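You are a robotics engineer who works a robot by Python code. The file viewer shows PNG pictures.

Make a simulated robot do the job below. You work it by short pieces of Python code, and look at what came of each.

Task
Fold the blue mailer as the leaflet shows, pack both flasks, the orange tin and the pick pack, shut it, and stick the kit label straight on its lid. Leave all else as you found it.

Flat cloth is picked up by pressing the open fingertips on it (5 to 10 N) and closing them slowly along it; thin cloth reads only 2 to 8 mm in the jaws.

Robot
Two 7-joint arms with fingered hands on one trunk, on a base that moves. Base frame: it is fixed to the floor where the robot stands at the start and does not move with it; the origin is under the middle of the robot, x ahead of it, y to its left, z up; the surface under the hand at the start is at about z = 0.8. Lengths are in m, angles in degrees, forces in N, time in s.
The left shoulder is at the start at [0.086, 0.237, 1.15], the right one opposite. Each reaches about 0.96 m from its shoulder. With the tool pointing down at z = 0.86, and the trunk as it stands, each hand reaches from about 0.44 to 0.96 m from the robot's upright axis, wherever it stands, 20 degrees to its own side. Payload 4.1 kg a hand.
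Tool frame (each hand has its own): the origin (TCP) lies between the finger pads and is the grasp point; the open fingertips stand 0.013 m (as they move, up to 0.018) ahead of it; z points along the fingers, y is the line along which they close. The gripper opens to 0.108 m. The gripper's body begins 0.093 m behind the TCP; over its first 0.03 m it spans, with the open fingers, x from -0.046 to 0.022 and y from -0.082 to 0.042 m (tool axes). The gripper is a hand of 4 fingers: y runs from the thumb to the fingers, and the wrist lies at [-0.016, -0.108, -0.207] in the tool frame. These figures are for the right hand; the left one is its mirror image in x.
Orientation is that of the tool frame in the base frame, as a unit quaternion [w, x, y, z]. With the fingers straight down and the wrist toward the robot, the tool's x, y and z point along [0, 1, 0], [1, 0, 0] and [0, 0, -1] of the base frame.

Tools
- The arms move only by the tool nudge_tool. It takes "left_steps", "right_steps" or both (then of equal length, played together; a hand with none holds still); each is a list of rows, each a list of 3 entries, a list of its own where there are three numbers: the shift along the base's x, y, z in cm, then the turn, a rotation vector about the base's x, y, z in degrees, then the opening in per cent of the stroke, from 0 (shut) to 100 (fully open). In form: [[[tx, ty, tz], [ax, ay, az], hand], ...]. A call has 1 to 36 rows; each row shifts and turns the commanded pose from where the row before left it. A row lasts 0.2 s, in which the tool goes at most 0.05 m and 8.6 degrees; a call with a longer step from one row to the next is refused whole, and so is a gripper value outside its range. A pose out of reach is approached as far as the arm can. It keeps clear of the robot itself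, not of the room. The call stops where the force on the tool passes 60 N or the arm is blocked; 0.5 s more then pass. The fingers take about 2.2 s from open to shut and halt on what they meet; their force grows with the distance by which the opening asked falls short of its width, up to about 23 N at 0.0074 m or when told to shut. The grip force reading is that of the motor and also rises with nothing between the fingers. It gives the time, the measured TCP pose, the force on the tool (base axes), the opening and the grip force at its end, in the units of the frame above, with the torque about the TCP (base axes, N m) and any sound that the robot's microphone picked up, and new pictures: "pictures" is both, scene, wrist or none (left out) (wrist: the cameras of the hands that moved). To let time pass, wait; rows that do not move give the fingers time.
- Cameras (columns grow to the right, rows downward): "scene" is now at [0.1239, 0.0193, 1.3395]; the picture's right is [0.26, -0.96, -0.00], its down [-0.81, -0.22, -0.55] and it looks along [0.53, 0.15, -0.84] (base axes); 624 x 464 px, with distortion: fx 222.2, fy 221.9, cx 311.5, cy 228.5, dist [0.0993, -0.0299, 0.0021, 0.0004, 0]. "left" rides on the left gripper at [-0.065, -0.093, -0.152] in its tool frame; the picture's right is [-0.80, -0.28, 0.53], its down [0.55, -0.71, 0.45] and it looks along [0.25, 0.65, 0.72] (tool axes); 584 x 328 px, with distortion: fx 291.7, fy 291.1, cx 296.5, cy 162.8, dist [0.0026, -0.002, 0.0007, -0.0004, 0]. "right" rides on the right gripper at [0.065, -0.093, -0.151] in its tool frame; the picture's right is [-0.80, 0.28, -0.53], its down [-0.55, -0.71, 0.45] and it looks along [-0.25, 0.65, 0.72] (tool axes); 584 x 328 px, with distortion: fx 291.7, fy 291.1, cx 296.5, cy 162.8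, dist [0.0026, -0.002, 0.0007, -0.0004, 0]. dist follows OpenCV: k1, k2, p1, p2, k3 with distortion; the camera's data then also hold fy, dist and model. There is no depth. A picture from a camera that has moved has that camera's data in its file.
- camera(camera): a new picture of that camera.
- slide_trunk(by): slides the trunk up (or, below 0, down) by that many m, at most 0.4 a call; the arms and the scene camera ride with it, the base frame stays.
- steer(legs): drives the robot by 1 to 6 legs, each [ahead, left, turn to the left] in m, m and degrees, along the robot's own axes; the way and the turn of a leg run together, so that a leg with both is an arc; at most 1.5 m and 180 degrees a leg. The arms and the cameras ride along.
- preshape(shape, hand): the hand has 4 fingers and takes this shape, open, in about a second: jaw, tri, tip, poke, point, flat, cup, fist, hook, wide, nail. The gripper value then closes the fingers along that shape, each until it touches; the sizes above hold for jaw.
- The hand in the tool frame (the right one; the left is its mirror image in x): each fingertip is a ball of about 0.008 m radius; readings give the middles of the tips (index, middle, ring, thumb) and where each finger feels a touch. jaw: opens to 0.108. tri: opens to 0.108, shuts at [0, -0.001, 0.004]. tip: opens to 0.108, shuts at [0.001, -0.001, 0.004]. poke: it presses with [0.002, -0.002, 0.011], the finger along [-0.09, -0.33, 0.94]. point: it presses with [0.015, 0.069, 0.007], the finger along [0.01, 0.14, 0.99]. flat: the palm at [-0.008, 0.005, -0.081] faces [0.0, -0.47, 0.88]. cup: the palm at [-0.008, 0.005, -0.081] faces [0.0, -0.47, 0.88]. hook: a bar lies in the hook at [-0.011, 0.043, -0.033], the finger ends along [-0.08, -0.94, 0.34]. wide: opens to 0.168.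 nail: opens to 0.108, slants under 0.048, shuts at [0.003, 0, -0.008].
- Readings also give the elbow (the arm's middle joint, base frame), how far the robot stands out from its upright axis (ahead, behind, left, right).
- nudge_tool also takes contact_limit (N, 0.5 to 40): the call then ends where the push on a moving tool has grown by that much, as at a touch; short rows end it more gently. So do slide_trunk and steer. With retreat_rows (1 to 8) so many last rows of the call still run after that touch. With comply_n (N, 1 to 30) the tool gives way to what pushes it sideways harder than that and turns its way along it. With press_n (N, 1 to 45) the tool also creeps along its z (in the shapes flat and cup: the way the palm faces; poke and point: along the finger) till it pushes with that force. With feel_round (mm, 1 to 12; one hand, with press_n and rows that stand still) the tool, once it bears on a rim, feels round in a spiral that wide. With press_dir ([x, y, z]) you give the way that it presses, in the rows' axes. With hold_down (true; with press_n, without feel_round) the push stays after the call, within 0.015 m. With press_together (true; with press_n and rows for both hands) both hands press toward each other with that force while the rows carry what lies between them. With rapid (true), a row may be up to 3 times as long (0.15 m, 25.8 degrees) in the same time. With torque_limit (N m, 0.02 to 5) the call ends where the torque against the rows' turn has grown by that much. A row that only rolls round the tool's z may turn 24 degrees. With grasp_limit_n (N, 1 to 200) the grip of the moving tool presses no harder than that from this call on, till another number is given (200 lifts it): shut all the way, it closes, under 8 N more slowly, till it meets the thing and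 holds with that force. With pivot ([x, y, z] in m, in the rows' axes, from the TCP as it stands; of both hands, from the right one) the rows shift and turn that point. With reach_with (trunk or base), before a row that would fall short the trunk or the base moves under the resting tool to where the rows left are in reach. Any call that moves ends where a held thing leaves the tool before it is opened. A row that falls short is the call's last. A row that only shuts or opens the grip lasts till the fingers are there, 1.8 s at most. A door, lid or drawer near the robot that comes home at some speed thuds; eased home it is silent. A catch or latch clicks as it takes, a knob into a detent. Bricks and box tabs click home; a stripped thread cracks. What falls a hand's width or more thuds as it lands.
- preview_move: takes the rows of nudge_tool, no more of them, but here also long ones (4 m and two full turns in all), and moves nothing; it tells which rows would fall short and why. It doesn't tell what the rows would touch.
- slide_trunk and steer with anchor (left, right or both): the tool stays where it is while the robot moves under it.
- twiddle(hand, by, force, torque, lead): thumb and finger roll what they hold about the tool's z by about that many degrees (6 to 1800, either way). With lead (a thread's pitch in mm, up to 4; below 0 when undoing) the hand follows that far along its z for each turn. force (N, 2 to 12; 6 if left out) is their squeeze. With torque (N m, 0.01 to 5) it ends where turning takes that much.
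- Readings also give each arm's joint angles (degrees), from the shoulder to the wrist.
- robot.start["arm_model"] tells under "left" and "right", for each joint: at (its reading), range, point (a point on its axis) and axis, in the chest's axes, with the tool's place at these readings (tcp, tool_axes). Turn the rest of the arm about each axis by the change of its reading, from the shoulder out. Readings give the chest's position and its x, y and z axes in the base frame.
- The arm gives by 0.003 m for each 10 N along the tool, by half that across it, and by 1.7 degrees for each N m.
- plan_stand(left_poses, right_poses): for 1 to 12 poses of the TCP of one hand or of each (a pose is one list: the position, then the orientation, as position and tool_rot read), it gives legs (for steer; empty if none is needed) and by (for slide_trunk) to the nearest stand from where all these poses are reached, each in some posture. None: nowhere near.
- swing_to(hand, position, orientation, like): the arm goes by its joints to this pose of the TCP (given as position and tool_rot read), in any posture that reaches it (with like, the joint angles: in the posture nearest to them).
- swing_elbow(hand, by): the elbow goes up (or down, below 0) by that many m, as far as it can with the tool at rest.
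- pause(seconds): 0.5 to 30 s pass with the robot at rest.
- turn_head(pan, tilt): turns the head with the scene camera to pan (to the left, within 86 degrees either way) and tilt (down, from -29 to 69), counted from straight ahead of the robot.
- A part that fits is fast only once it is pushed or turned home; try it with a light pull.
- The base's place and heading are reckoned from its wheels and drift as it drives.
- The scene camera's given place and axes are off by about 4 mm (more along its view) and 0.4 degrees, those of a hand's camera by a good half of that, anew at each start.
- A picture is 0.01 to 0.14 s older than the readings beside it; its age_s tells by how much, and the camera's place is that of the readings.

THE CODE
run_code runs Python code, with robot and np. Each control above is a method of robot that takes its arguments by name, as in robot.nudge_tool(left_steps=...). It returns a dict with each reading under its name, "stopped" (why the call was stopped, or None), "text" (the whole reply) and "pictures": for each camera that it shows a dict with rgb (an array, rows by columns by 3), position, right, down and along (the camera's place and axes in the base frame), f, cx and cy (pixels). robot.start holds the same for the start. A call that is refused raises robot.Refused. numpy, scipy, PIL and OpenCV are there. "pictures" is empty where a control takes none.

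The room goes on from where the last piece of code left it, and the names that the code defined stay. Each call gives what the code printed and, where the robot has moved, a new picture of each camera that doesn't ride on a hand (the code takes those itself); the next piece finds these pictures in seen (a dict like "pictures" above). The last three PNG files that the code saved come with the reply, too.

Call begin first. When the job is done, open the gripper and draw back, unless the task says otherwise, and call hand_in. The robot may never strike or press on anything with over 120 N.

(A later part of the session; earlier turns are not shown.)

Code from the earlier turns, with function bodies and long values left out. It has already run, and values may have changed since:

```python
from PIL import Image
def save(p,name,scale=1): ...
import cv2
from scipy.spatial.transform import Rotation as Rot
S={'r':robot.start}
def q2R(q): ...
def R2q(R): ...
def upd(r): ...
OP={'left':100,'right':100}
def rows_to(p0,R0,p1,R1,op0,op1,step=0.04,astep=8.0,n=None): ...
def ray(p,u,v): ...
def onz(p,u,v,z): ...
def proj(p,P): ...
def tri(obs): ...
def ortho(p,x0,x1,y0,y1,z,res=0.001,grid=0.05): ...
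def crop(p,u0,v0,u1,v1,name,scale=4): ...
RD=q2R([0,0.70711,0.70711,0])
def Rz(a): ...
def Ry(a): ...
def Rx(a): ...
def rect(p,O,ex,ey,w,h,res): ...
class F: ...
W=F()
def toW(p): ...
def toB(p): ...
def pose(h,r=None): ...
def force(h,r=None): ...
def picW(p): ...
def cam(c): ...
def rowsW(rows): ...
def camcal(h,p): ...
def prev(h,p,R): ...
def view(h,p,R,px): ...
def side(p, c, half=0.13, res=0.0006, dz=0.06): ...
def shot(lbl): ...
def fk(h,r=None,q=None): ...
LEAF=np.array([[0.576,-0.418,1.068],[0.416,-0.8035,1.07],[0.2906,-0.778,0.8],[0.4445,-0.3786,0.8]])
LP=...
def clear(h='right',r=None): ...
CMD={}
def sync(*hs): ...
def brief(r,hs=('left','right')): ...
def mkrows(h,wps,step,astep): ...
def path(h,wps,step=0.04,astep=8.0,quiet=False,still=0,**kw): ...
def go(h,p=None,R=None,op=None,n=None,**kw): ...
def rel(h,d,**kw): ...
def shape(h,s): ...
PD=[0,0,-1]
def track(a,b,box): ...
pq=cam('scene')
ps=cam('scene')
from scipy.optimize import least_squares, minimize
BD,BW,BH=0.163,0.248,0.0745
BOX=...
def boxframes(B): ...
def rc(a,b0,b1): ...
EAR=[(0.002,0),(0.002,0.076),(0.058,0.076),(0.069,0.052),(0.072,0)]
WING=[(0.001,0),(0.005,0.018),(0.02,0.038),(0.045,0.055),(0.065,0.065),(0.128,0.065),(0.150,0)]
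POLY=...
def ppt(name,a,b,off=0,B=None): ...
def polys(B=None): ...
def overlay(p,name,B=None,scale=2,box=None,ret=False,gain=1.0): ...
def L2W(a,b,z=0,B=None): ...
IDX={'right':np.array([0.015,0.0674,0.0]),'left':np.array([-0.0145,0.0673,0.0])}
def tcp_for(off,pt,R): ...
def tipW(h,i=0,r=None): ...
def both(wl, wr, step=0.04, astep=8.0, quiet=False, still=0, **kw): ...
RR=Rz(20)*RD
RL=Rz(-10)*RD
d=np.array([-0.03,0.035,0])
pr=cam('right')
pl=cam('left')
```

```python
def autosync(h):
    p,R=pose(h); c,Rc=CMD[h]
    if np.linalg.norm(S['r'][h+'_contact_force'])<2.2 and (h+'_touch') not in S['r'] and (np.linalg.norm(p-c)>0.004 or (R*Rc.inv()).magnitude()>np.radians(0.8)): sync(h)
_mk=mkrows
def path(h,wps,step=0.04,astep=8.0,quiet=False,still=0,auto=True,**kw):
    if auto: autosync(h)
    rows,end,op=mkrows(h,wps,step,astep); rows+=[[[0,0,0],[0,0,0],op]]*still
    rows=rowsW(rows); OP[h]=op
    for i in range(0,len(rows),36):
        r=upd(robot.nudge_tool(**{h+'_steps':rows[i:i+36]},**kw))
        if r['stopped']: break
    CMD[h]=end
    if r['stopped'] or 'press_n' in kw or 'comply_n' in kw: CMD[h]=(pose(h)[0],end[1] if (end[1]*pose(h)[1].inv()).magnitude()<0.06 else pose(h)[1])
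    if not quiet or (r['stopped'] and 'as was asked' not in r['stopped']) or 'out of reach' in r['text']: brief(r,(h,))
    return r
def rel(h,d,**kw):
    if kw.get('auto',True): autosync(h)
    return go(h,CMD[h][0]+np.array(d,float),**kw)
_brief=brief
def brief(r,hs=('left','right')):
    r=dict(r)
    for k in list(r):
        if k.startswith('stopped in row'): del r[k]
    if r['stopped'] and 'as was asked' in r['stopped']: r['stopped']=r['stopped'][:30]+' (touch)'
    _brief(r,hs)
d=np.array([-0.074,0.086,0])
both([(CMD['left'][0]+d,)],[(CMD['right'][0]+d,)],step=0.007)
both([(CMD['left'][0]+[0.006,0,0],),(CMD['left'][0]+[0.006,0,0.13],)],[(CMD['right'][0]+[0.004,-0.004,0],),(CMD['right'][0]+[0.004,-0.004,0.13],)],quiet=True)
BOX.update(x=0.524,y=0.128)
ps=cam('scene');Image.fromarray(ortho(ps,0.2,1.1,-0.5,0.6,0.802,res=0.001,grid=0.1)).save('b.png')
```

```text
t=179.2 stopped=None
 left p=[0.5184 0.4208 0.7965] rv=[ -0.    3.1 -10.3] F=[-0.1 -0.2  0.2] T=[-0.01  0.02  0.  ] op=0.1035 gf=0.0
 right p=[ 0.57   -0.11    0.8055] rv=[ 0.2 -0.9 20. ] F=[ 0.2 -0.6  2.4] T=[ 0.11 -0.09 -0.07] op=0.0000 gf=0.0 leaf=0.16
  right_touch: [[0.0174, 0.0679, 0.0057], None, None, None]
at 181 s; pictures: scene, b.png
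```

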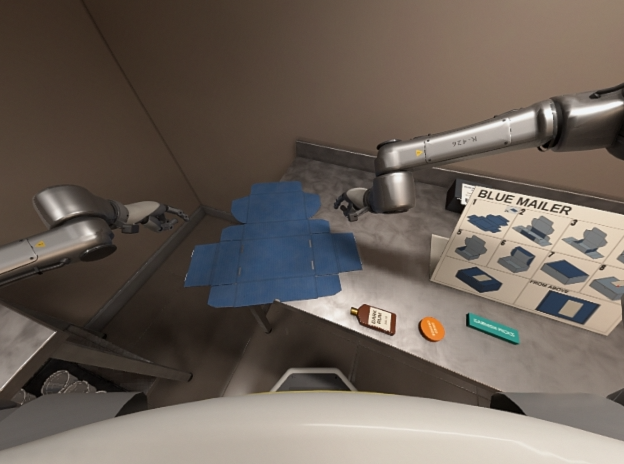

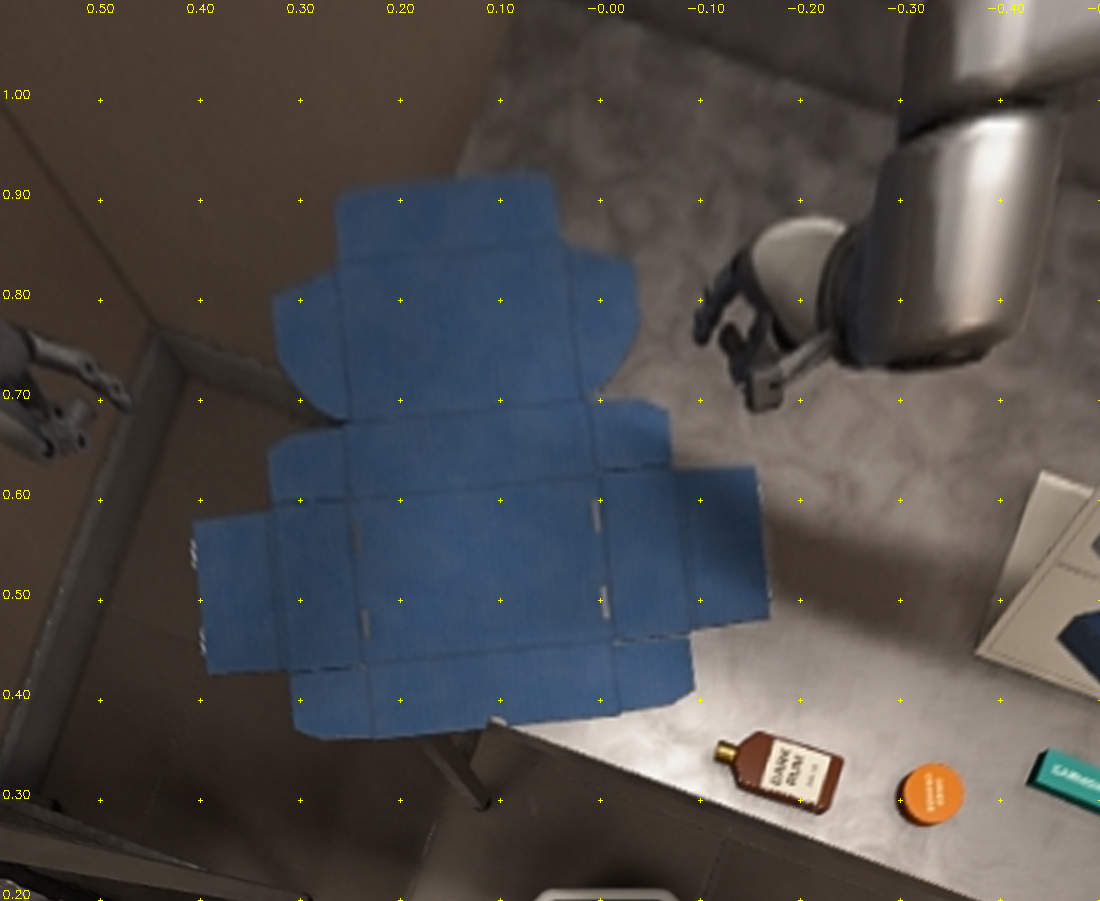

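```python
print('skewer',onz(pq,175,222,0.82),onz(pq,128,232,0.82))
both([([0.56,0.27,1.05],RD)],[([0.56,-0.2,1.05],RD)],quiet=True)
r=upd(robot.steer(legs=[[-0.13,0.10,5]])); print(r['stopped'],r['robot x, y, heading'])
MARK={}
def reframe():
    global LP,LEAF
    x,y,hd=S['r']['robot x, y, heading']
    Lb=[toB(p) for p in LP]; Mb={k:toB(v) for k,v in MARK.items()}; cb=toB([BOX['x'],BOX['y'],0]); old=W.R.as_euler('xyz',degrees=True)[2]
    W.o=np.array([x,y,0]); W.R=Rz(hd)
    LP=np.array([toW(p) for p in Lb])
    for k in Mb: MARK[k]=toW(Mb[k])
    c=toW(cb); BOX.update(x=c[0],y=c[1],phi=BOX['phi']+old-hd); sync()
    print('box',c,BOX['phi'],MARK)
MARK.update(corner=np.array([0.447,0.318,0.8]),backleft=np.array([1.10,0.085,0.8]),frontright=np.array([0.2,-0.36,0.8]),bench=np.array([0.308,0.677,0.8]),
  rum=np.array([0.325,-0.18,0.82]),tin=np.array([0.30,-0.32,0.82]),picks=np.array([0.305,-0.48,0.82]),punch=np.array([0.82,-0.38,0.82]))
BOX.update(x=0.522,y=0.127,phi=5)
reframe()
both([([0.56,0.2,1.0],RD)],[([0.56,-0.12,1.0],RD)],quiet=True,still=2)
pr=cam('right'); overlay(pr,'r2.png'); pl=cam('left'); overlay(pl,'r1.png')
```

```text
skewer [0.0381 0.9548 0.82  ] [-0.1174  0.9953  0.82  ]
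None [-0.2852, -0.069, 46.6]
box [ 0.6524 -0.0181  0.    ] 0.3999999999999986 {'corner': array([0.593 , 0.1783, 0.8   ]), 'backleft': array([ 1.2252, -0.1064,  0.8   ]), 'frontright': array([ 0.2924, -0.4777,  0.8   ]), 'bench': array([0.4832, 0.5473, 0.8   ]), 'rum': array([ 0.4314, -0.3083,  0.82  ]), 'tin': array([ 0.3953, -0.4459,  0.82  ]), 'picks': array([ 0.3874, -0.6058,  0.82  ]), 'punch': array([ 0.9088, -0.5474,  0.82  ])}
at 187 s; pictures: scene, r2.png, r1.png
```

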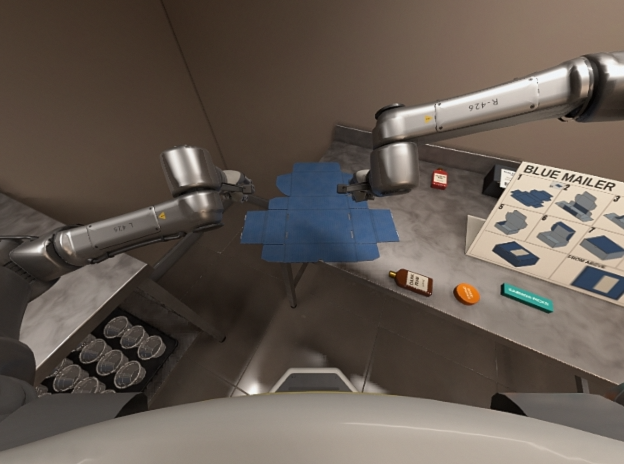

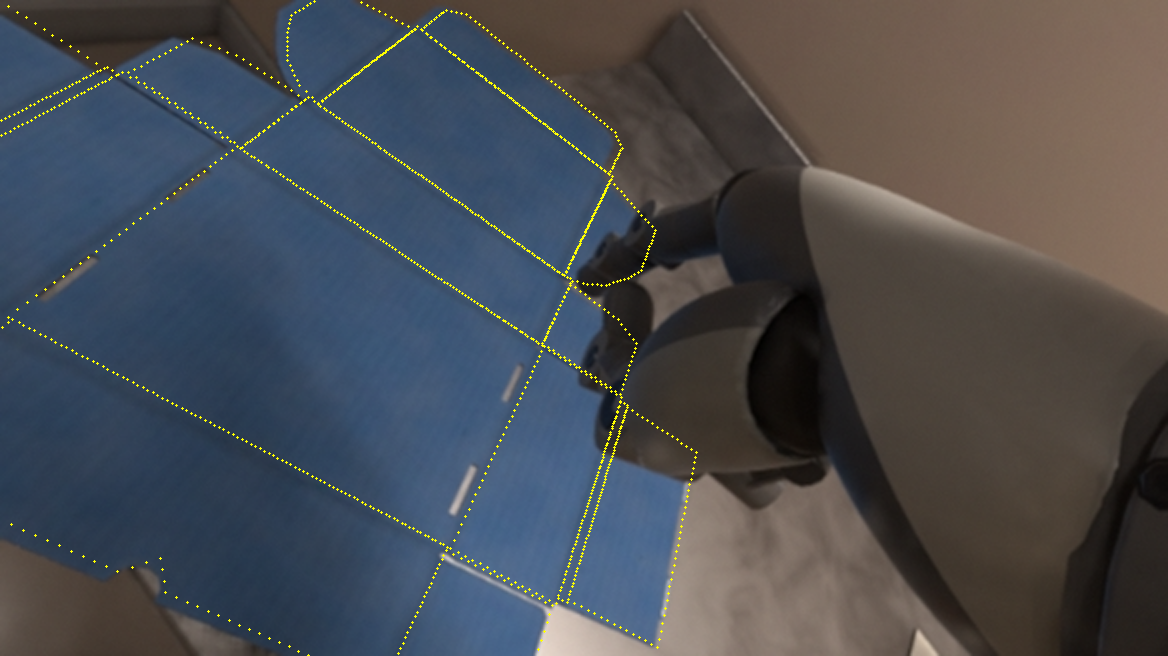

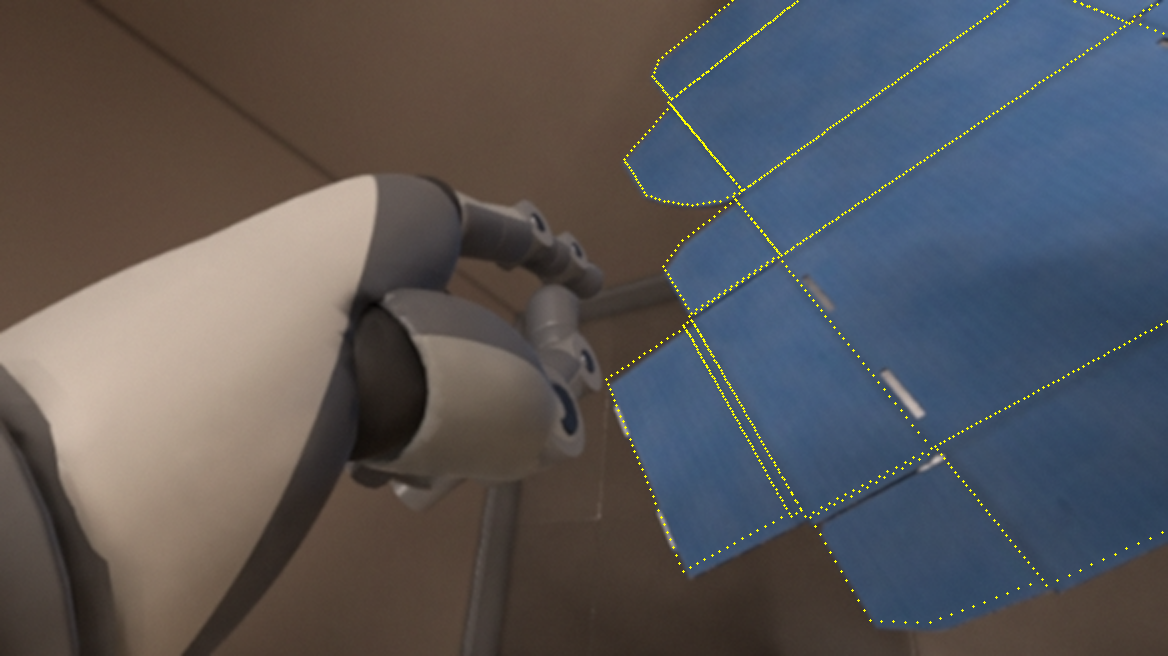

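```python
BOX.update(x=0.650,y=-0.017,phi=0.6)
def pin(h,a,b,R,N=18,off=None,approach=0.05):
    off=IDX[h] if off is None else off
    go(h,tcp_for(off,L2W(a,b,approach),R),R,quiet=True)
    go(h,tcp_for(off,L2W(a,b,0.022),R),R,quiet=True)
    rel(h,[0,0,-0.025],step=0.003,contact_limit=2,quiet=True)
    return go(h,n=4,press_n=N,press_dir=PD,hold_down=True)
r=pin('right',0.04,-0.02,Rz(70)*RD)
shape('left','nail')
RT=Ry(-40)*RD
go('left',[0.50,0.12,0.92],RT,op=43,quiet=True,still=3)
print(S['r']['left_fingertips'],S['r']['left_joint angles'])
TH=np.array(S['r']['left_fingertips'][3])
go('left',tcp_for(TH,L2W(-0.0815-0.135,0.088,0.04),RT),RT,quiet=True)
go('left',tcp_for(TH,L2W(-0.0815-0.135,0.088,-0.018),RT),RT,quiet=True)
go('left',tcp_for(TH,L2W(-0.0815-0.09,0.088,-0.018),RT),RT,step=0.015,still=2)
print(tipW('left',3),tipW('left',0))
pl=cam('left'); overlay(pl,'r1.png'); pr=cam('right'); overlay(pr,'r2.png')
```

```text
t=193.4 stopped=None
 right p=[ 0.6815 -0.1046  0.8047] rv=[ 1.4 -1.7 70.2] F=[-3.1 -3.9 16.1] T=[ 1.16 -0.15  0.13] op=0.0000 gf=0.0 leaf=0.33
  right_mean force: [-1.51 -3.57 11.21]
  right_still pressing with: 18
  right_touch: [[0.0169, 0.0712, 0.0053], None, None, None]
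[[0.0005, 0.0298, -0.0081], [0.0099, -0.0047, -0.051], [0.0266, -0.0073, -0.0601], [0.0023, -0.0309, -0.0087]] [20.4, 40.6, -74.5, 125.8, -47.6, -82.6, 88.4]
t=200.9 stopped=None
 left p=[0.5059 0.0677 0.7943] rv=[  0.1 -39.7  -0.3] F=[0.1 0.4 0.4] T=[ 0.01 -0.04  0.01] op=0.0477 gf=0.1
  left_mean force: [0.47 0.11 0.  ]
  right_still pressing with: 18
  right_touch: [[0.0167, 0.0722, 0.005], None, None, None]
[0.477  0.0696 0.7812] [0.5236 0.0681 0.8196]
at 201 s; pictures: scene, r1.png, r2.png
```

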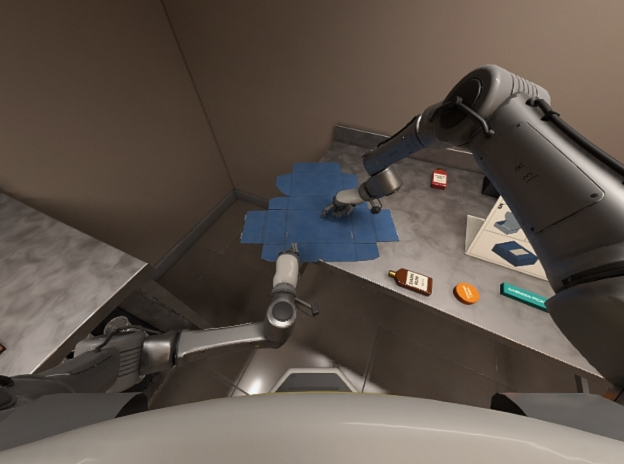

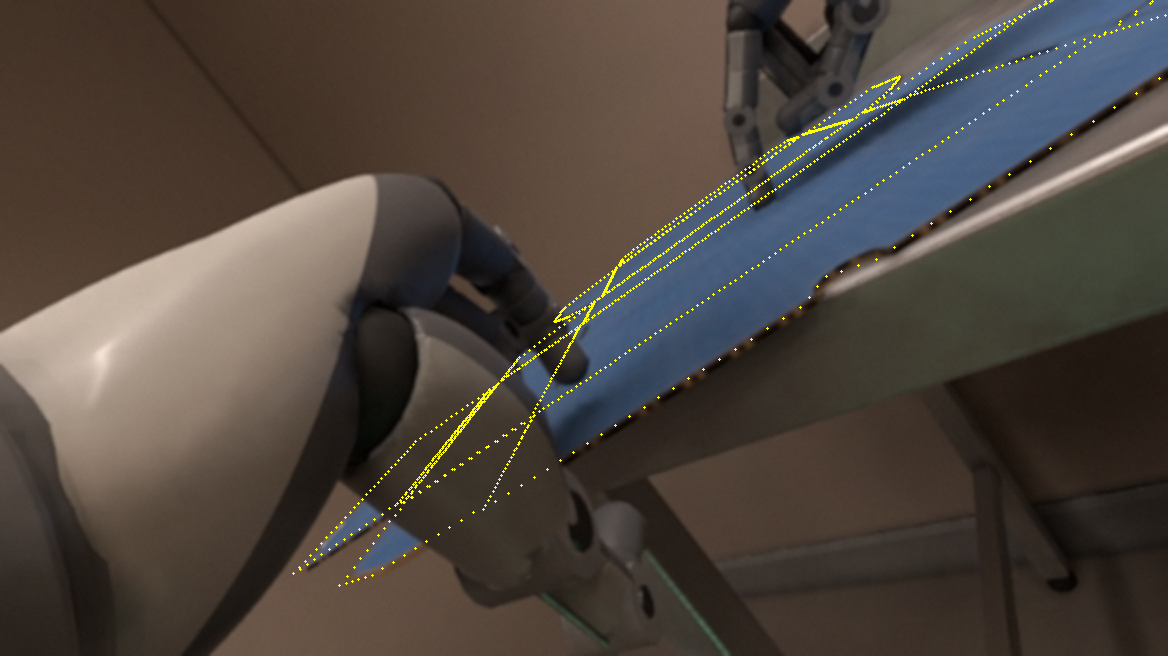

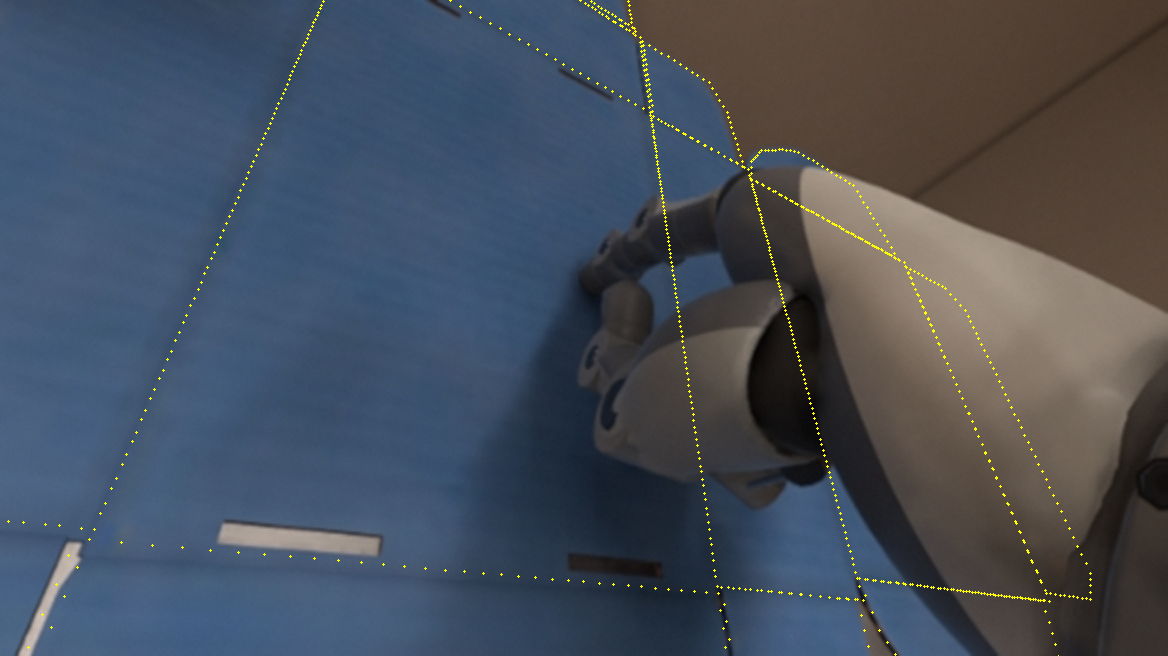

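```python
def mf(h,r=None):
    r=r or S['r']; return W.R.inv().apply(r.get(h+'_mean force',r[h+'_contact_force']))
def arcpt(panel,a,b,th,off=-0.010,**kw):
    B=dict(BOX); B.update(kw); B[panel]=th; return ppt(panel,a,b,off,B)
def sweep(h,tipoff,Rf,panel,a,b,ths,off=-0.010,sub=3,still=3,step=0.006,fmax=12,**kw):
    prev=ths[0]
    for th in ths:
        ts=np.linspace(prev,th,sub+1)[1:] if th!=prev else [th]
        wps=[]
        for t in ts:
            R=Rf(t) if callable(Rf) else Rf
            aa=a(t) if callable(a) else a; bb=b(t) if callable(b) else b
            wps.append((tcp_for(tipoff,arcpt(panel,aa,bb,t,off,**kw),R),R))
        r=path(h,wps,step=step,astep=4,quiet=True,still=still,auto=False); prev=th
        B=dict(BOX); B.update(kw); B[panel]=th; o,u,v,n=boxframes(B)[panel]; f=mf(h)
        print('%s %.0f: F=%s Fn=%.2f Fv=%.2f touch=%s'%(panel,th,np.round(f,1),f@n,f@v,r.get(h+'_touch')), r['stopped'] or '', [r[k] for k in r if 'sound' in k or 'heard' in k] or '')
        if r['stopped'] or np.linalg.norm(f)>fmax or 'out of reach' in r['text']: break
    return r
go('left',tcp_for(TH,L2W(-0.0815-0.058,0.088,-0.018),RT),RT,step=0.01,quiet=True)
r=sweep('left',TH,RT,'front',0.088,0.058,[0,10,20,30,45,60,75,90])
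pl=cam('left'); BOX['front']=90; overlay(pl,'r1.png')
r=sweep('left',TH,RT,'front',0.088,0.058,[90,80,70,60,50,40])
pl=cam('left'); BOX['front']=60; overlay(pl,'r2.png')
```

```text
front 0: F=[-0.  -0.4  0.2] Fn=0.24 Fv=0.05 touch=None  
front 10: F=[ 0.6 -0.7 -2.4] Fn=-2.24 Fv=-1.03 touch=[None, None, None, [0.0018, -0.0268, -0.0141]]  
front 20: F=[-0.4  0.2 -4.5] Fn=-4.39 Fv=-1.17 touch=[None, None, None, [0.0014, -0.0271, -0.0129]]  
front 30: F=[-1.7  1.3 -4.6] Fn=-4.80 Fv=-0.79 touch=[None, None, None, [0.0027, -0.0261, -0.012]]  
front 45: F=[-4.   2.3 -4.3] Fn=-5.83 Fv=-0.24 touch=[None, None, None, [0.0021, -0.0262, -0.0124]]  
front 60: F=[-5.6  2.9 -4.2] Fn=-6.91 Fv=-0.91 touch=[None, None, None, [0.0021, -0.0261, -0.0108]]  
front 75: F=[-5.1  2.2 -3.3] Fn=-5.76 Fv=-1.88 touch=[None, None, None, [0.0, -0.0236, -0.0077]]  
front 90: F=[-5.2  1.3 -3.5] Fn=-5.15 Fv=-3.52 touch=[None, None, None, [0.0077, -0.0284, -0.0006]]  
front 90: F=[-4.9  0.3 -3.6] Fn=-4.88 Fv=-3.57 touch=[None, None, None, [0.0063, -0.0241, 0.0006]]  
front 80: F=[-2.3 -0.1 -0.1] Fn=-2.33 Fv=0.32 touch=[None, None, None, [0.005, -0.0234, -0.0025]]  
front 70: F=[-1.   0.   0.1] Fn=-0.95 Fv=0.44 touch=[None, None, None, [0.0016, -0.0241, -0.0073]]  
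front 60: F=[-0.3  0.1  0. ] Fn=-0.23 Fv=0.16 touch=None  
front 50: F=[-0.1 -0.1 -0.4] Fn=-0.32 Fv=-0.23 touch=None  
front 40: F=[-0.1 -0.1 -0. ] Fn=-0.10 Fv=0.07 touch=None
at 221 s; pictures: scene, r1.png, r2.png
```

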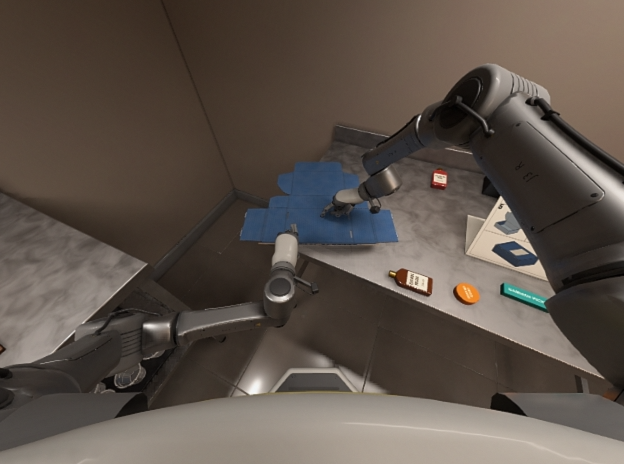

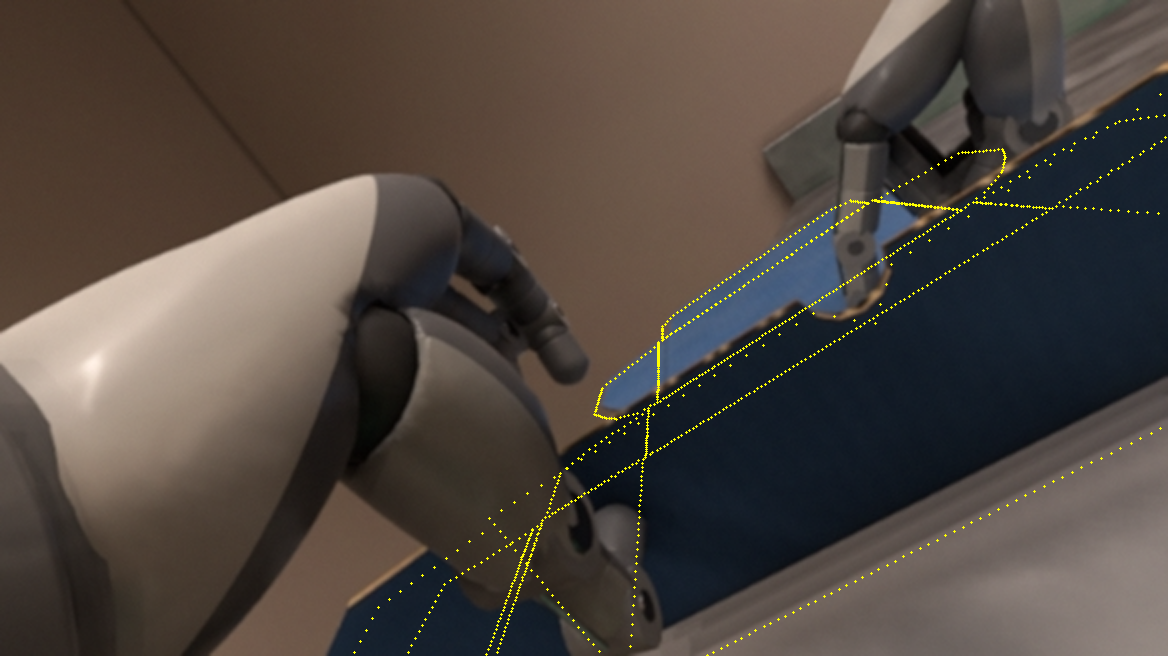

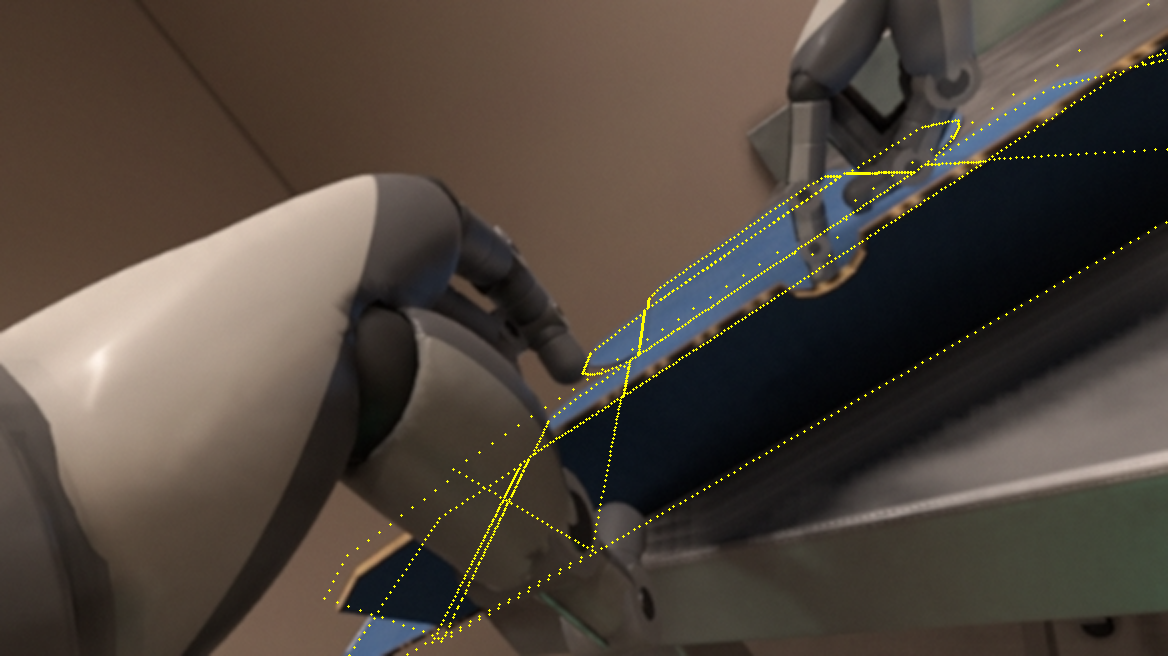

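```python
def unpin(h,dz=0.03):
    CMD[h]=(pose(h)[0],CMD[h][1]); go(h,CMD[h][0]+[0,0,dz],quiet=True,auto=False); sync(h)
unpin('right')
r=pin('right',-0.005,-0.01,Rz(90)*RD,N=20,approach=0.035)
r=sweep('left',TH,RT,'front',0.088,0.058,[40,60,80,95,105,112,118])
pr1=cam('right'); BOX['front']=115; overlay(pr1,'r1.png')
r=sweep('left',TH,RT,'front',0.088,0.058,[118,100,90,80,65])
pr=cam('right'); BOX['front']=85; overlay(pr,'r2.png')
```

```text
t=226.3 stopped=None
 right p=[ 0.6595 -0.0947  0.8053] rv=[ 1.8 -1.1 89.8] F=[ 1.2 -3.9 16.1] T=[1.18 0.26 0.08] op=0.0000 gf=0.0 leaf=0.34
  right_mean force: [ 0.2  -3.85 12.17]
  right_still pressing with: 20
  right_touch: [[0.0158, 0.0731, 0.0041], None, None, None]
front 40: F=[-0.2 -0.1  0. ] Fn=-0.13 Fv=0.20 touch=None  
front 60: F=[-0.3 -0.2 -0.7] Fn=-0.58 Fv=-0.46 touch=[None, None, None, [0.0026, -0.0246, -0.009]]  
front 80: F=[-1.8 -0.  -1.4] Fn=-2.04 Fv=-1.07 touch=[None, None, None, [0.0041, -0.0264, -0.0045]]  
front 95: F=[-4.1  0.6 -0.8] Fn=-3.99 Fv=-1.18 touch=[None, None, None, [0.0072, -0.0267, 0.0004]]  
front 105: F=[-4.  -0.1 -1.2] Fn=-3.54 Fv=-2.23 touch=[None, None, None, [0.007, -0.0268, 0.0002]]  
front 112: F=[-3.8 -0.2 -0.1] Fn=-3.51 Fv=-1.50 touch=[None, None, None, [0.003, -0.0269, -0.0003]]  
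front 118: F=[-3.9 -0.2  1.2] Fn=-4.03 Fv=-0.74 touch=[None, None, None, [-0.0019, -0.0286, -0.0005]]  
front 118: F=[-3.6  0.1  1.1] Fn=-3.70 Fv=-0.70 touch=[None, None, None, [-0.0018, -0.0284, -0.0002]]  
front 100: F=[-1.4  0.  -0.2] Fn=-1.39 Fv=-0.40 touch=[None, None, None, [0.007, -0.0246, -0.0005]]  
front 90: F=[-0.7 -0.5 -0.2] Fn=-0.66 Fv=-0.15 touch=[None, None, None, [0.0069, -0.0272, 0.0001]]  
front 80: F=[-0.1  0.3 -0. ] Fn=-0.12 Fv=-0.03 touch=None  
front 65: F=[ 0.3 -0.3  0.1] Fn=0.31 Fv=-0.07 touch=None
at 245 s; pictures: scene, r1.png, r2.png
```

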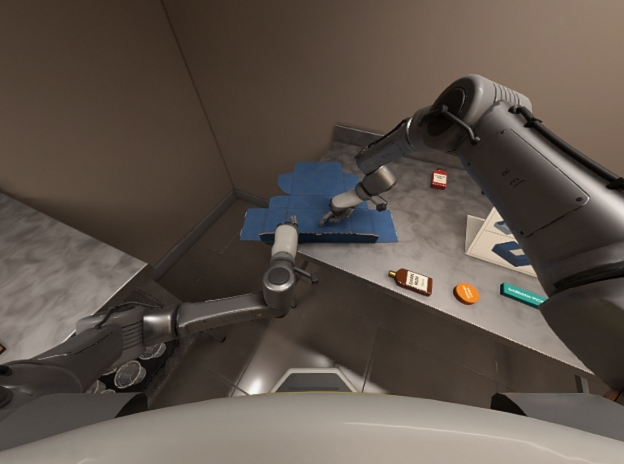

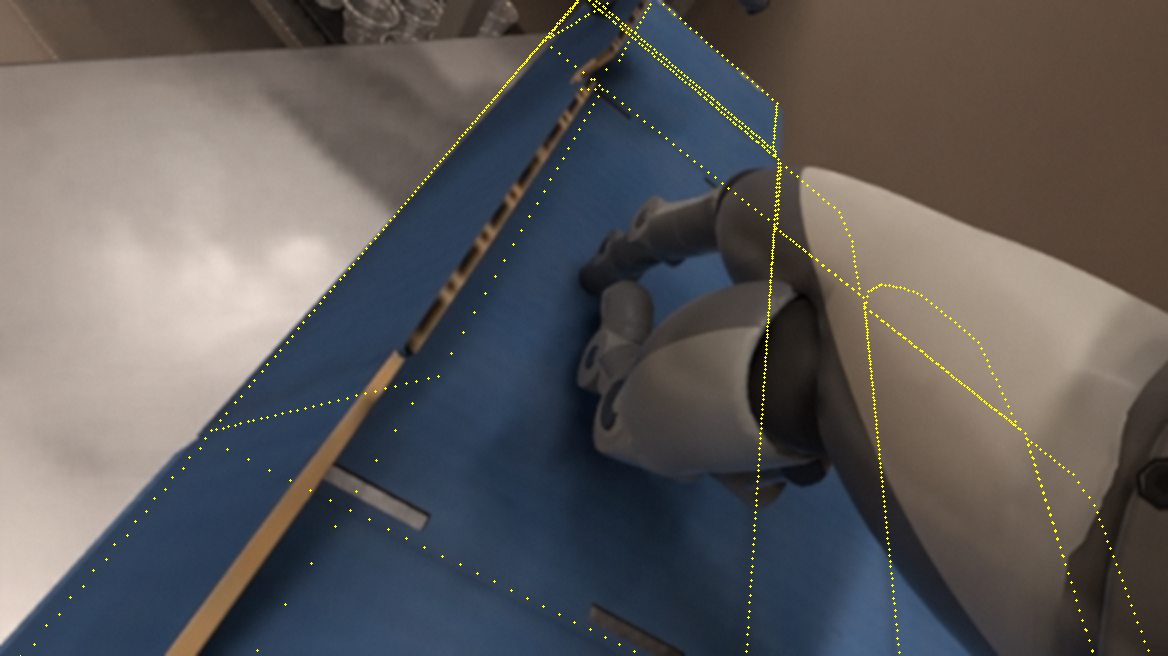

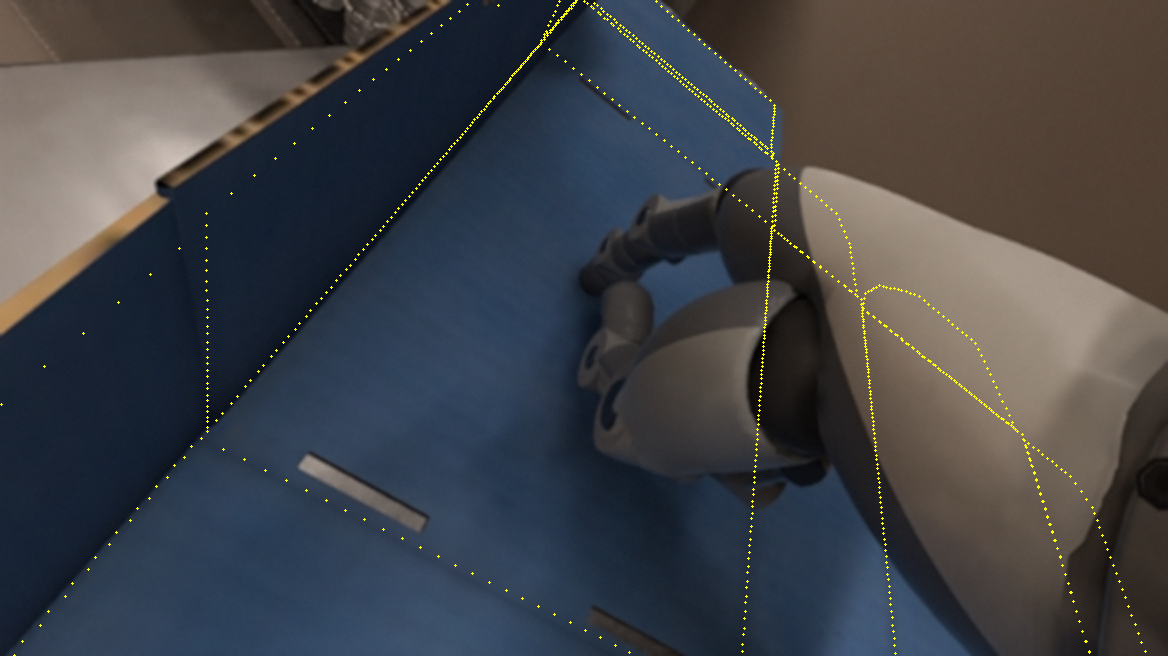

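```python
def fit(obs,keys,B=None,apply=False):
    # obs: (pic,(u,v) in 2x picture coords or with scale, panel,a,b[,off])
    B0=dict(B or BOX)
    def res(x):
        Bx=dict(B0); Bx.update({k:v for k,v in zip(keys,x)}); out=[]
        for o in obs:
            P=ppt(o[2],o[3],o[4],o[5] if len(o)>5 else 0,Bx); O,d=ray(o[0],(o[1][0]+0.5)/2-0.5,(o[1][1]+0.5)/2-0.5)
            e=(P-O)-((P-O)@d)*d; out+=list(e*1000)
        return np.array(out)
    s=least_squares(res,[B0[k] for k in keys],x_scale=[0.001 if k in 'xyz' else 1 for k in keys])
    out={k:round(float(v),4) for k,v in zip(keys,s.x)}
    print(out,'res mm',np.round(np.linalg.norm(s.fun.reshape(-1,3),axis=1),1))
    if apply: BOX.update(out)
    return out
POLY['slot']=None; del POLY['slot']
SL=0.119
fit([(pr,(303,460),'base',-SL,-0.058),(pr,(425,524),'base',-SL,-0.025),(pr,(593,610),'base',-SL,0.025),(pr,(628,118),'base',SL,-0.025),(pr,(581,80),'base',SL,-0.058)],['x','y','phi'],apply=True)
fit([(pr1,(410,352),'front',-0.122,BH)],['front']); fit([(pr,(168,190),'front',-0.122,BH)],['front'],apply=True)
```

```text
{'x': 0.6508, 'y': -0.0169, 'phi': -0.3153} res mm [1.4 0.7 2.3 1.  1.1]
{'front': 111.322} res mm [0.9]
{'front': 81.3154} res mm [1.]
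at 245 s; pictures: none, as the robot has not moved
```

```python
r=sweep('left',TH,RT,'front',0.088,0.058,[65,100,120,126])
pr1=cam('right'); overlay(pr1,'r1.png',B=dict(BOX,front=120))
r=sweep('left',TH,RT,'front',0.088,0.058,[126,100,70])
pr=cam('right'); overlay(pr,'r2.png',B=dict(BOX,front=90))
```

```text
front 65: F=[-0.3 -0.  -0. ] Fn=-0.26 Fv=0.08 touch=None  
front 100: F=[-1.9  0.1 -0.6] Fn=-1.73 Fv=-0.94 touch=[None, None, None, [0.0075, -0.0282, 0.0001]]  
front 120: F=[-3.9  0.   0.6] Fn=-3.67 Fv=-1.41 touch=[None, None, None, [-0.0025, -0.028, 0.001]]  
front 126: F=[-4.   0.4  1.3] Fn=-4.00 Fv=-1.27 touch=[None, None, None, [-0.0031, -0.0287, 0.0004]]  
front 126: F=[-3.3 -0.1  1.4] Fn=-3.51 Fv=-0.86 touch=[None, None, None, [-0.0035, -0.0283, -0.0001]]  
front 100: F=[-0.4 -0.1 -0.1] Fn=-0.35 Fv=-0.17 touch=[None, None, None, [0.007, -0.0267, -0.0008]]  
front 70: F=[0.3 0.2 0. ] Fn=0.33 Fv=-0.08 touch=None
at 256 s; pictures: scene, r1.png, r2.png
```

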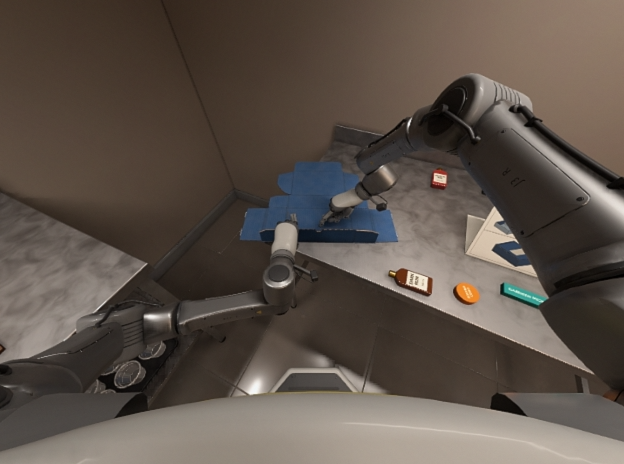

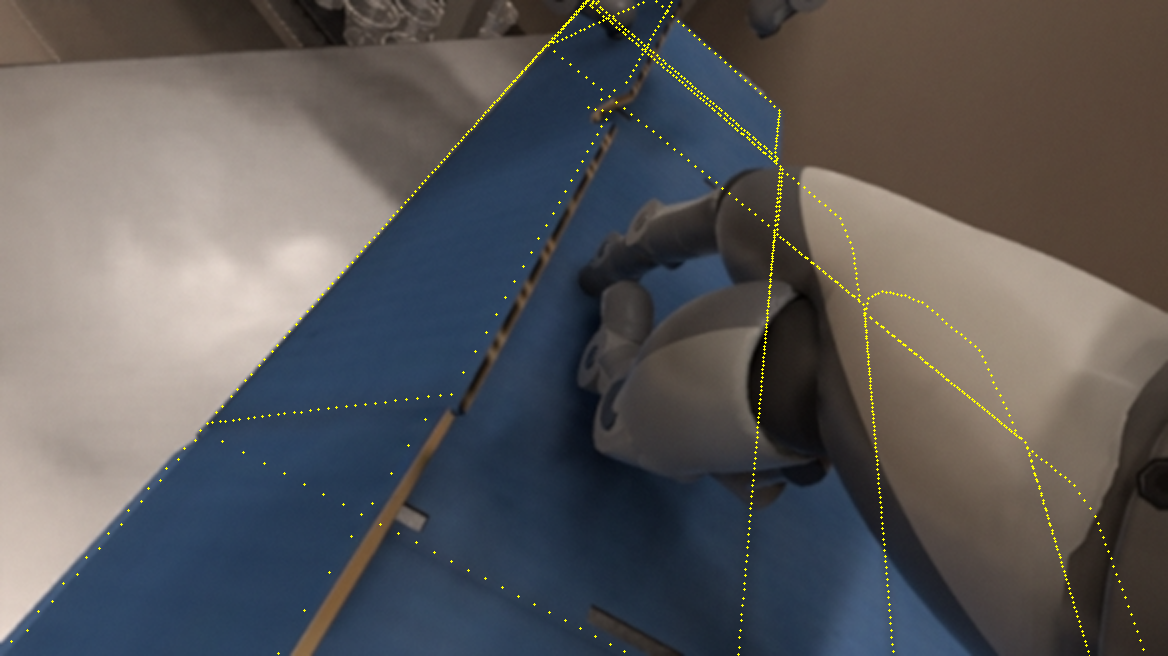

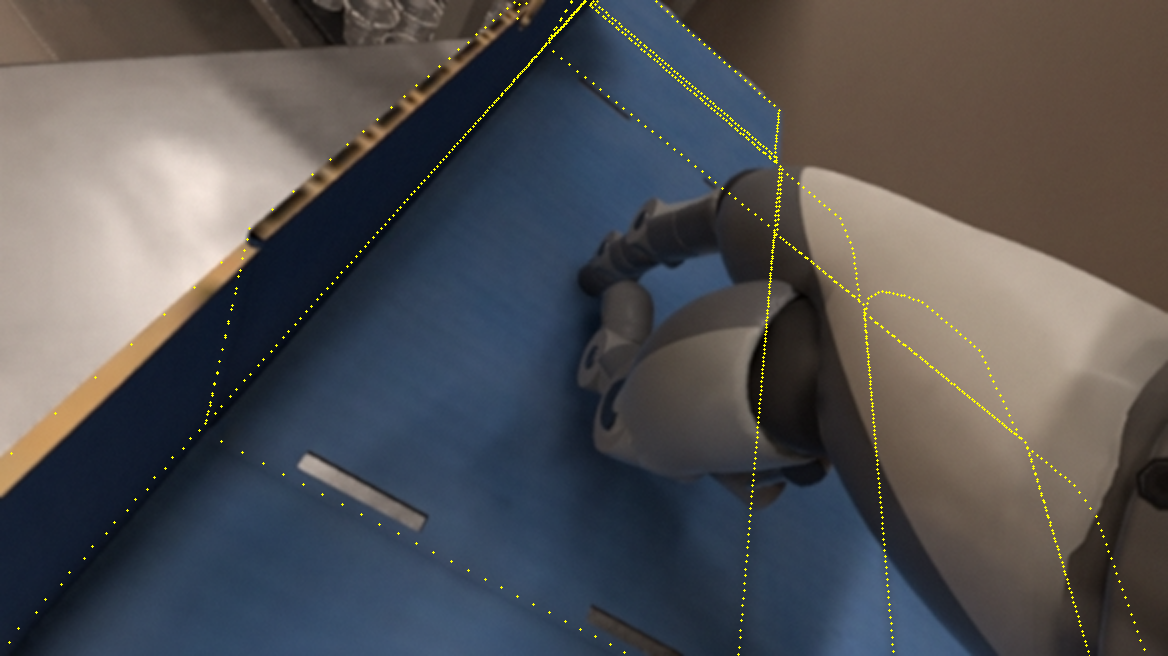

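```python
BOX['front']=91
rel('left',[-0.02,0.02,0.09],quiet=True)
unpin('right',0.14)
# right-hand capsule models (tool frame); left mirrors x
def handcaps(shp,op=100):
    C=[]
    def chain(name,pts,rs):
        for i in range(len(pts)-1): C.append((name+str(i),np.array(pts[i],float),np.array(pts[i+1],float),rs[i]))
    t=op/100; L=lambda a,b:np.array(a)*(1-t)+np.array(b)*t
    curl=lambda x:[(x,0.034,-0.089),(x,0.030,-0.034),(x,0.003,-0.034),(x,-0.006,-0.055)]
    if shp in('jaw','tip'):
        chain('index',[(0.013,0.034,-0.089),L((0.011,0.019,-0.037),(0.011,0.048,-0.038)),L((0.010,0.012,-0.011),(0.010,0.057,-0.011)),L((0.009,0.008,0.004),(0.009,0.062,0.004))],[0.011,0.01,0.0085])
        if shp=='jaw':
            chain('mid',[(-0.011,0.038,-0.092),L((-0.01,0.037,-0.04),(-0.01,0.068,-0.044)),L((-0.01,0.02,-0.012),(-0.01,0.066,-0.013)),L((-0.01,0.008,0.004),(-0.01,0.062,0.004))],[0.011,0.01,0.0085])
            chain('ring',[(-0.036,0.034,-0.089),L((-0.032,0.03,-0.04),(-0.032,0.06,-0.044)),L((-0.03,0.017,-0.015),(-0.03,0.062,-0.016)),L((-0.028,0.008,0),(-0.028,0.062,0))],[0.012,0.01,0.0085])
        else:
            chain('mid',curl(-0.01),[0.011,0.01,0.0085]); chain('ring',curl(-0.033),[0.012,0.01,0.0085])
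        chain('thumb',[(0.002,-0.032,-0.107),L((0.002,-0.032,-0.05),(0,-0.047,-0.053)),L((0.001,-0.016,-0.016),(-0.004,-0.056,-0.018)),L((0.001,-0.009,0.003),(-0.007,-0.061,0.002))],[0.017,0.011,0.009])
    if shp=='nail':
        t=min(op,45)/45
        chain('index',[(0.013,0.034,-0.089),L((0.008,0.04,-0.036),(0.008,0.058,-0.042)),L((0.004,0.023,-0.012),(0.003,0.045,-0.015)),L((0.003,0.007,-0.008),(0.001,0.030,-0.008))],[0.011,0.01,0.0085])
        chain('mid',curl(-0.01),[0.011,0.01,0.0085]); chain('ring',curl(-0.033),[0.012,0.01,0.0085])
        chain('thumb',[(0.002,-0.032,-0.107),L((0.002,-0.032,-0.05),(0,-0.046,-0.053)),L((0.002,-0.032,-0.014),(0,-0.052,-0.018)),L((0.002,-0.008,-0.009),(-0.001,-0.032,-0.009))],[0.017,0.011,0.009])
    if shp=='point':
        chain('index',[(0.013,0.035,-0.087),(0.014,0.060,-0.043),(0.015,0.066,-0.015),(0.015,0.0674,0)],[0.011,0.01,0.0085])
        chain('mid',curl(-0.01),[0.011,0.01,0.0085]); chain('ring',curl(-0.033),[0.012,0.01,0.0085])
        chain('thumb',[(0.002,-0.027,-0.104),(0.008,-0.019,-0.052),(0.011,0.016,-0.033),(0.011,0.034,-0.03)],[0.017,0.011,0.009])
    for x in(0.006,-0.014,-0.033): C.append(('palm',np.array([x,0.025,-0.096]),np.array([x*0.7-0.004,-0.04,-0.122]),0.018))
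    C.append(('neck',np.array([-0.016,-0.045,-0.125]),np.array([-0.016,-0.075,-0.163]),0.032))
    C.append(('wrist',np.array([-0.016,-0.09,-0.183]),np.array([-0.016,-0.135,-0.243]),0.047))
    C.append(('cam',np.array([0.045,-0.10,-0.16]),np.array([0.069,-0.1,-0.16]),0.024))
    return C
def handpts(h,shp,op,p,R):
    N=[];P=[];Rr=[]
    for name,a,b,r in handcaps(shp,op):
        for s in np.linspace(0,1,max(2,int(np.linalg.norm(b-a)/0.006)+1)):
            N.append(name);P.append(a+(b-a)*s);Rr.append(r)
    P=np.array(P)
    if h=='left': P=P*[-1,1,1]
    return np.array(N),np.array(p)+R.apply(P),np.array(Rr)
def polydist(Q,poly):
    poly=np.array(poly,float); d=np.full(len(Q),9.); ins=np.zeros(len(Q),bool)
    for i in range(len(poly)):
        a,b=poly[i],poly[(i+1)%len(poly)]; e=b-a; t=np.clip((Q-a)@e/(e@e),0,1)
        d=np.minimum(d,np.linalg.norm(Q-a-t[:,None]*e,axis=1))
        with np.errstate(all='ignore'): ins^=((a[1]>Q[:,1])!=(b[1]>Q[:,1]))&(Q[:,0]<a[0]+(Q[:,1]-a[1])*e[0]/e[1])
    return np.where(ins,0,d)
def tablepoly():
    c,bl,fr=[MARK[k][:2] for k in('corner','backleft','frontright')]; e=(fr-c)/np.linalg.norm(fr-c)*1.5
    return [c,bl,bl+e,c+e]
def check(h,shp,op,p,R,B=None,lim=0.012,other=None):
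    N,P,Rr=handpts(h,shp,op,p,R); out={}
    for k,(o,u,v,n) in boxframes(B or BOX).items():
        D=P-(o-0.001*n); d=np.hypot(polydist(np.stack([D@u,D@v],1),POLY[k]),D@n)-Rr-0.001
        for i in np.where(d<lim)[0]: out[(k,N[i])]=min(out.get((k,N[i]),9),d[i])
    d=np.hypot(polydist(P[:,:2],tablepoly()),np.maximum(P[:,2]-0.8,0)+np.maximum(0.755-P[:,2],0))-Rr
    for i in np.where(d<lim)[0]: out[('table',N[i])]=min(out.get(('table',N[i]),9),d[i])
    if other:
        N2,P2,R2=handpts(*other); D=np.linalg.norm(P[:,None]-P2[None],axis=2)-Rr[:,None]-R2[None]; i,j=np.unravel_index(D.argmin(),D.shape)
        if D[i,j]<0.03: out[('OTHER '+N2[j],N[i])]=D[i,j]
    return ', '.join('%s/%s %.0f'%(k[0],k[1],v*1000) for k,v in sorted(out.items(),key=lambda kv:kv[1]))
def frame(y,z):
    z=np.array(z,float);z/=np.linalg.norm(z); y=np.array(y,float); y-=(y@z)*z; y/=np.linalg.norm(y)
    return Rot.from_matrix(np.stack([np.cross(y,z),y,z],1))
def Rback(th,yaw=15):
    t=np.radians(th); return Rz(BOX['phi'])*frame([np.sin(t),0,-np.cos(t)],np.array([0,-1,0])+np.tan(np.radians(yaw))*np.array([np.cos(t),0,np.sin(t)]))
OPB=35; FB=np.array([0.01,0.008+0.054*OPB/100,0.004])
RP=Rz(10)*RD; pinp=tcp_for(IDX['right'],L2W(0.032,-0.03,0.009),RP)
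poses=[]
for th in [-6,0,20,45,70,90,105,120]:
    lid=np.clip(th*0.6,0,12); B=dict(BOX,back=max(th,0),lid=lid)
    R=Rback(np.clip(th+lid,0,105)); P=ppt('lid',0.125,0.10,-0.010,dict(B,back=th)); p=tcp_for(FB,P,R); poses.append(list(toB(p))+R2q(W.R*R))
    print(th,p,check('left','jaw',OPB,p,R,B,other=('right','point',100,pinp,RP)),'|R:',check('right','point',100,pinp,RP,B))
print(robot.plan_stand(left_poses=poses,right_poses=[list(toB(pinp))+R2q(W.R*RP)])['text'])
```

```text
-6 [0.9151 0.1131 0.8006]  |R: base/index2 -1, table/index2 1, front/thumb0 9
0 [0.9171 0.1131 0.8189] wL/index1 -1, wL/index0 -1, wL/index2 -0, wL/mid2 -0, wL/ring2 -0, wL/ring1 4, lid/ring2 4, lid/mid2 5, wL/mid1 7, wL/ring0 7, lid/index2 9 |R: base/index2 -1, table/index2 1, front/thumb0 9
20 [0.8871 0.1133 0.8997] wL/index1 -1, wL/index0 -1, wL/ring2 -1, wL/mid2 -1, wL/index2 -1, wL/ring1 4, lid/ring2 4, lid/mid2 5, wL/mid1 7, wL/ring0 7, lid/index2 9 |R: base/index2 -1, table/index2 1, front/thumb0 9
45 [0.8314 0.1136 0.9557] wL/index1 -1, wL/index0 -1, wL/ring2 -1, wL/index2 -0, wL/mid2 -0, wL/ring1 4, lid/ring2 4, lid/mid2 5, wL/mid1 7, wL/ring0 7, lid/index2 9 |R: base/index2 -1, table/index2 1, front/thumb0 9
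70 [0.7572 0.114  0.9829] wL/index1 -1, wL/index0 -1, wL/mid2 -1, wL/ring2 -1, wL/index2 -0, wL/ring1 4, lid/ring2 4, lid/mid2 5, wL/mid1 7, wL/ring0 7, lid/index2 9 |R: base/index2 -1, table/index2 1, front/thumb0 9
90 [0.6939 0.1143 0.9802] wL/index1 -1, wL/index0 -1, wL/index2 -1, wL/ring2 -1, wL/mid2 -1, wL/ring1 4, lid/ring2 4, lid/mid2 5, wL/mid1 7, wL/ring0 7, lid/index2 9 |R: base/index2 -1, table/index2 1, front/thumb0 9
105 [0.6488 0.1146 0.9699] wL/ring2 -4, wL/ring1 -1, wL/ring0 -1, wL/mid2 -1, wL/index0 1, lid/ring2 2, wL/index1 2, wL/index2 3, lid/mid2 5, wL/mid1 6, lid/index2 11, wL/mid0 12 |R: base/index2 -1, table/index2 1, front/thumb0 9
120 [0.6076 0.1148 0.9498] wL/ring0 -10, wL/ring2 -9, wL/ring1 -8, wL/mid2 -0, lid/ring2 1, wL/index0 3, wL/mid1 4, wL/index1 4, lid/mid2 5, wL/mid0 7, wL/index2 7 |R: tuck/wrist -13, lid/palm -10, lid/ring0 -6, lid/mid0 -2, base/index2 -1, table/index2 1, lid/index0 2, tuck/neck 7, lid/neck 8, front/thumb0 9, lid/wrist 9, wR/palm 12
legs: [[0.225, 0.0, 0.0]]
by: -0.2
at 258 s; pictures: scene
```

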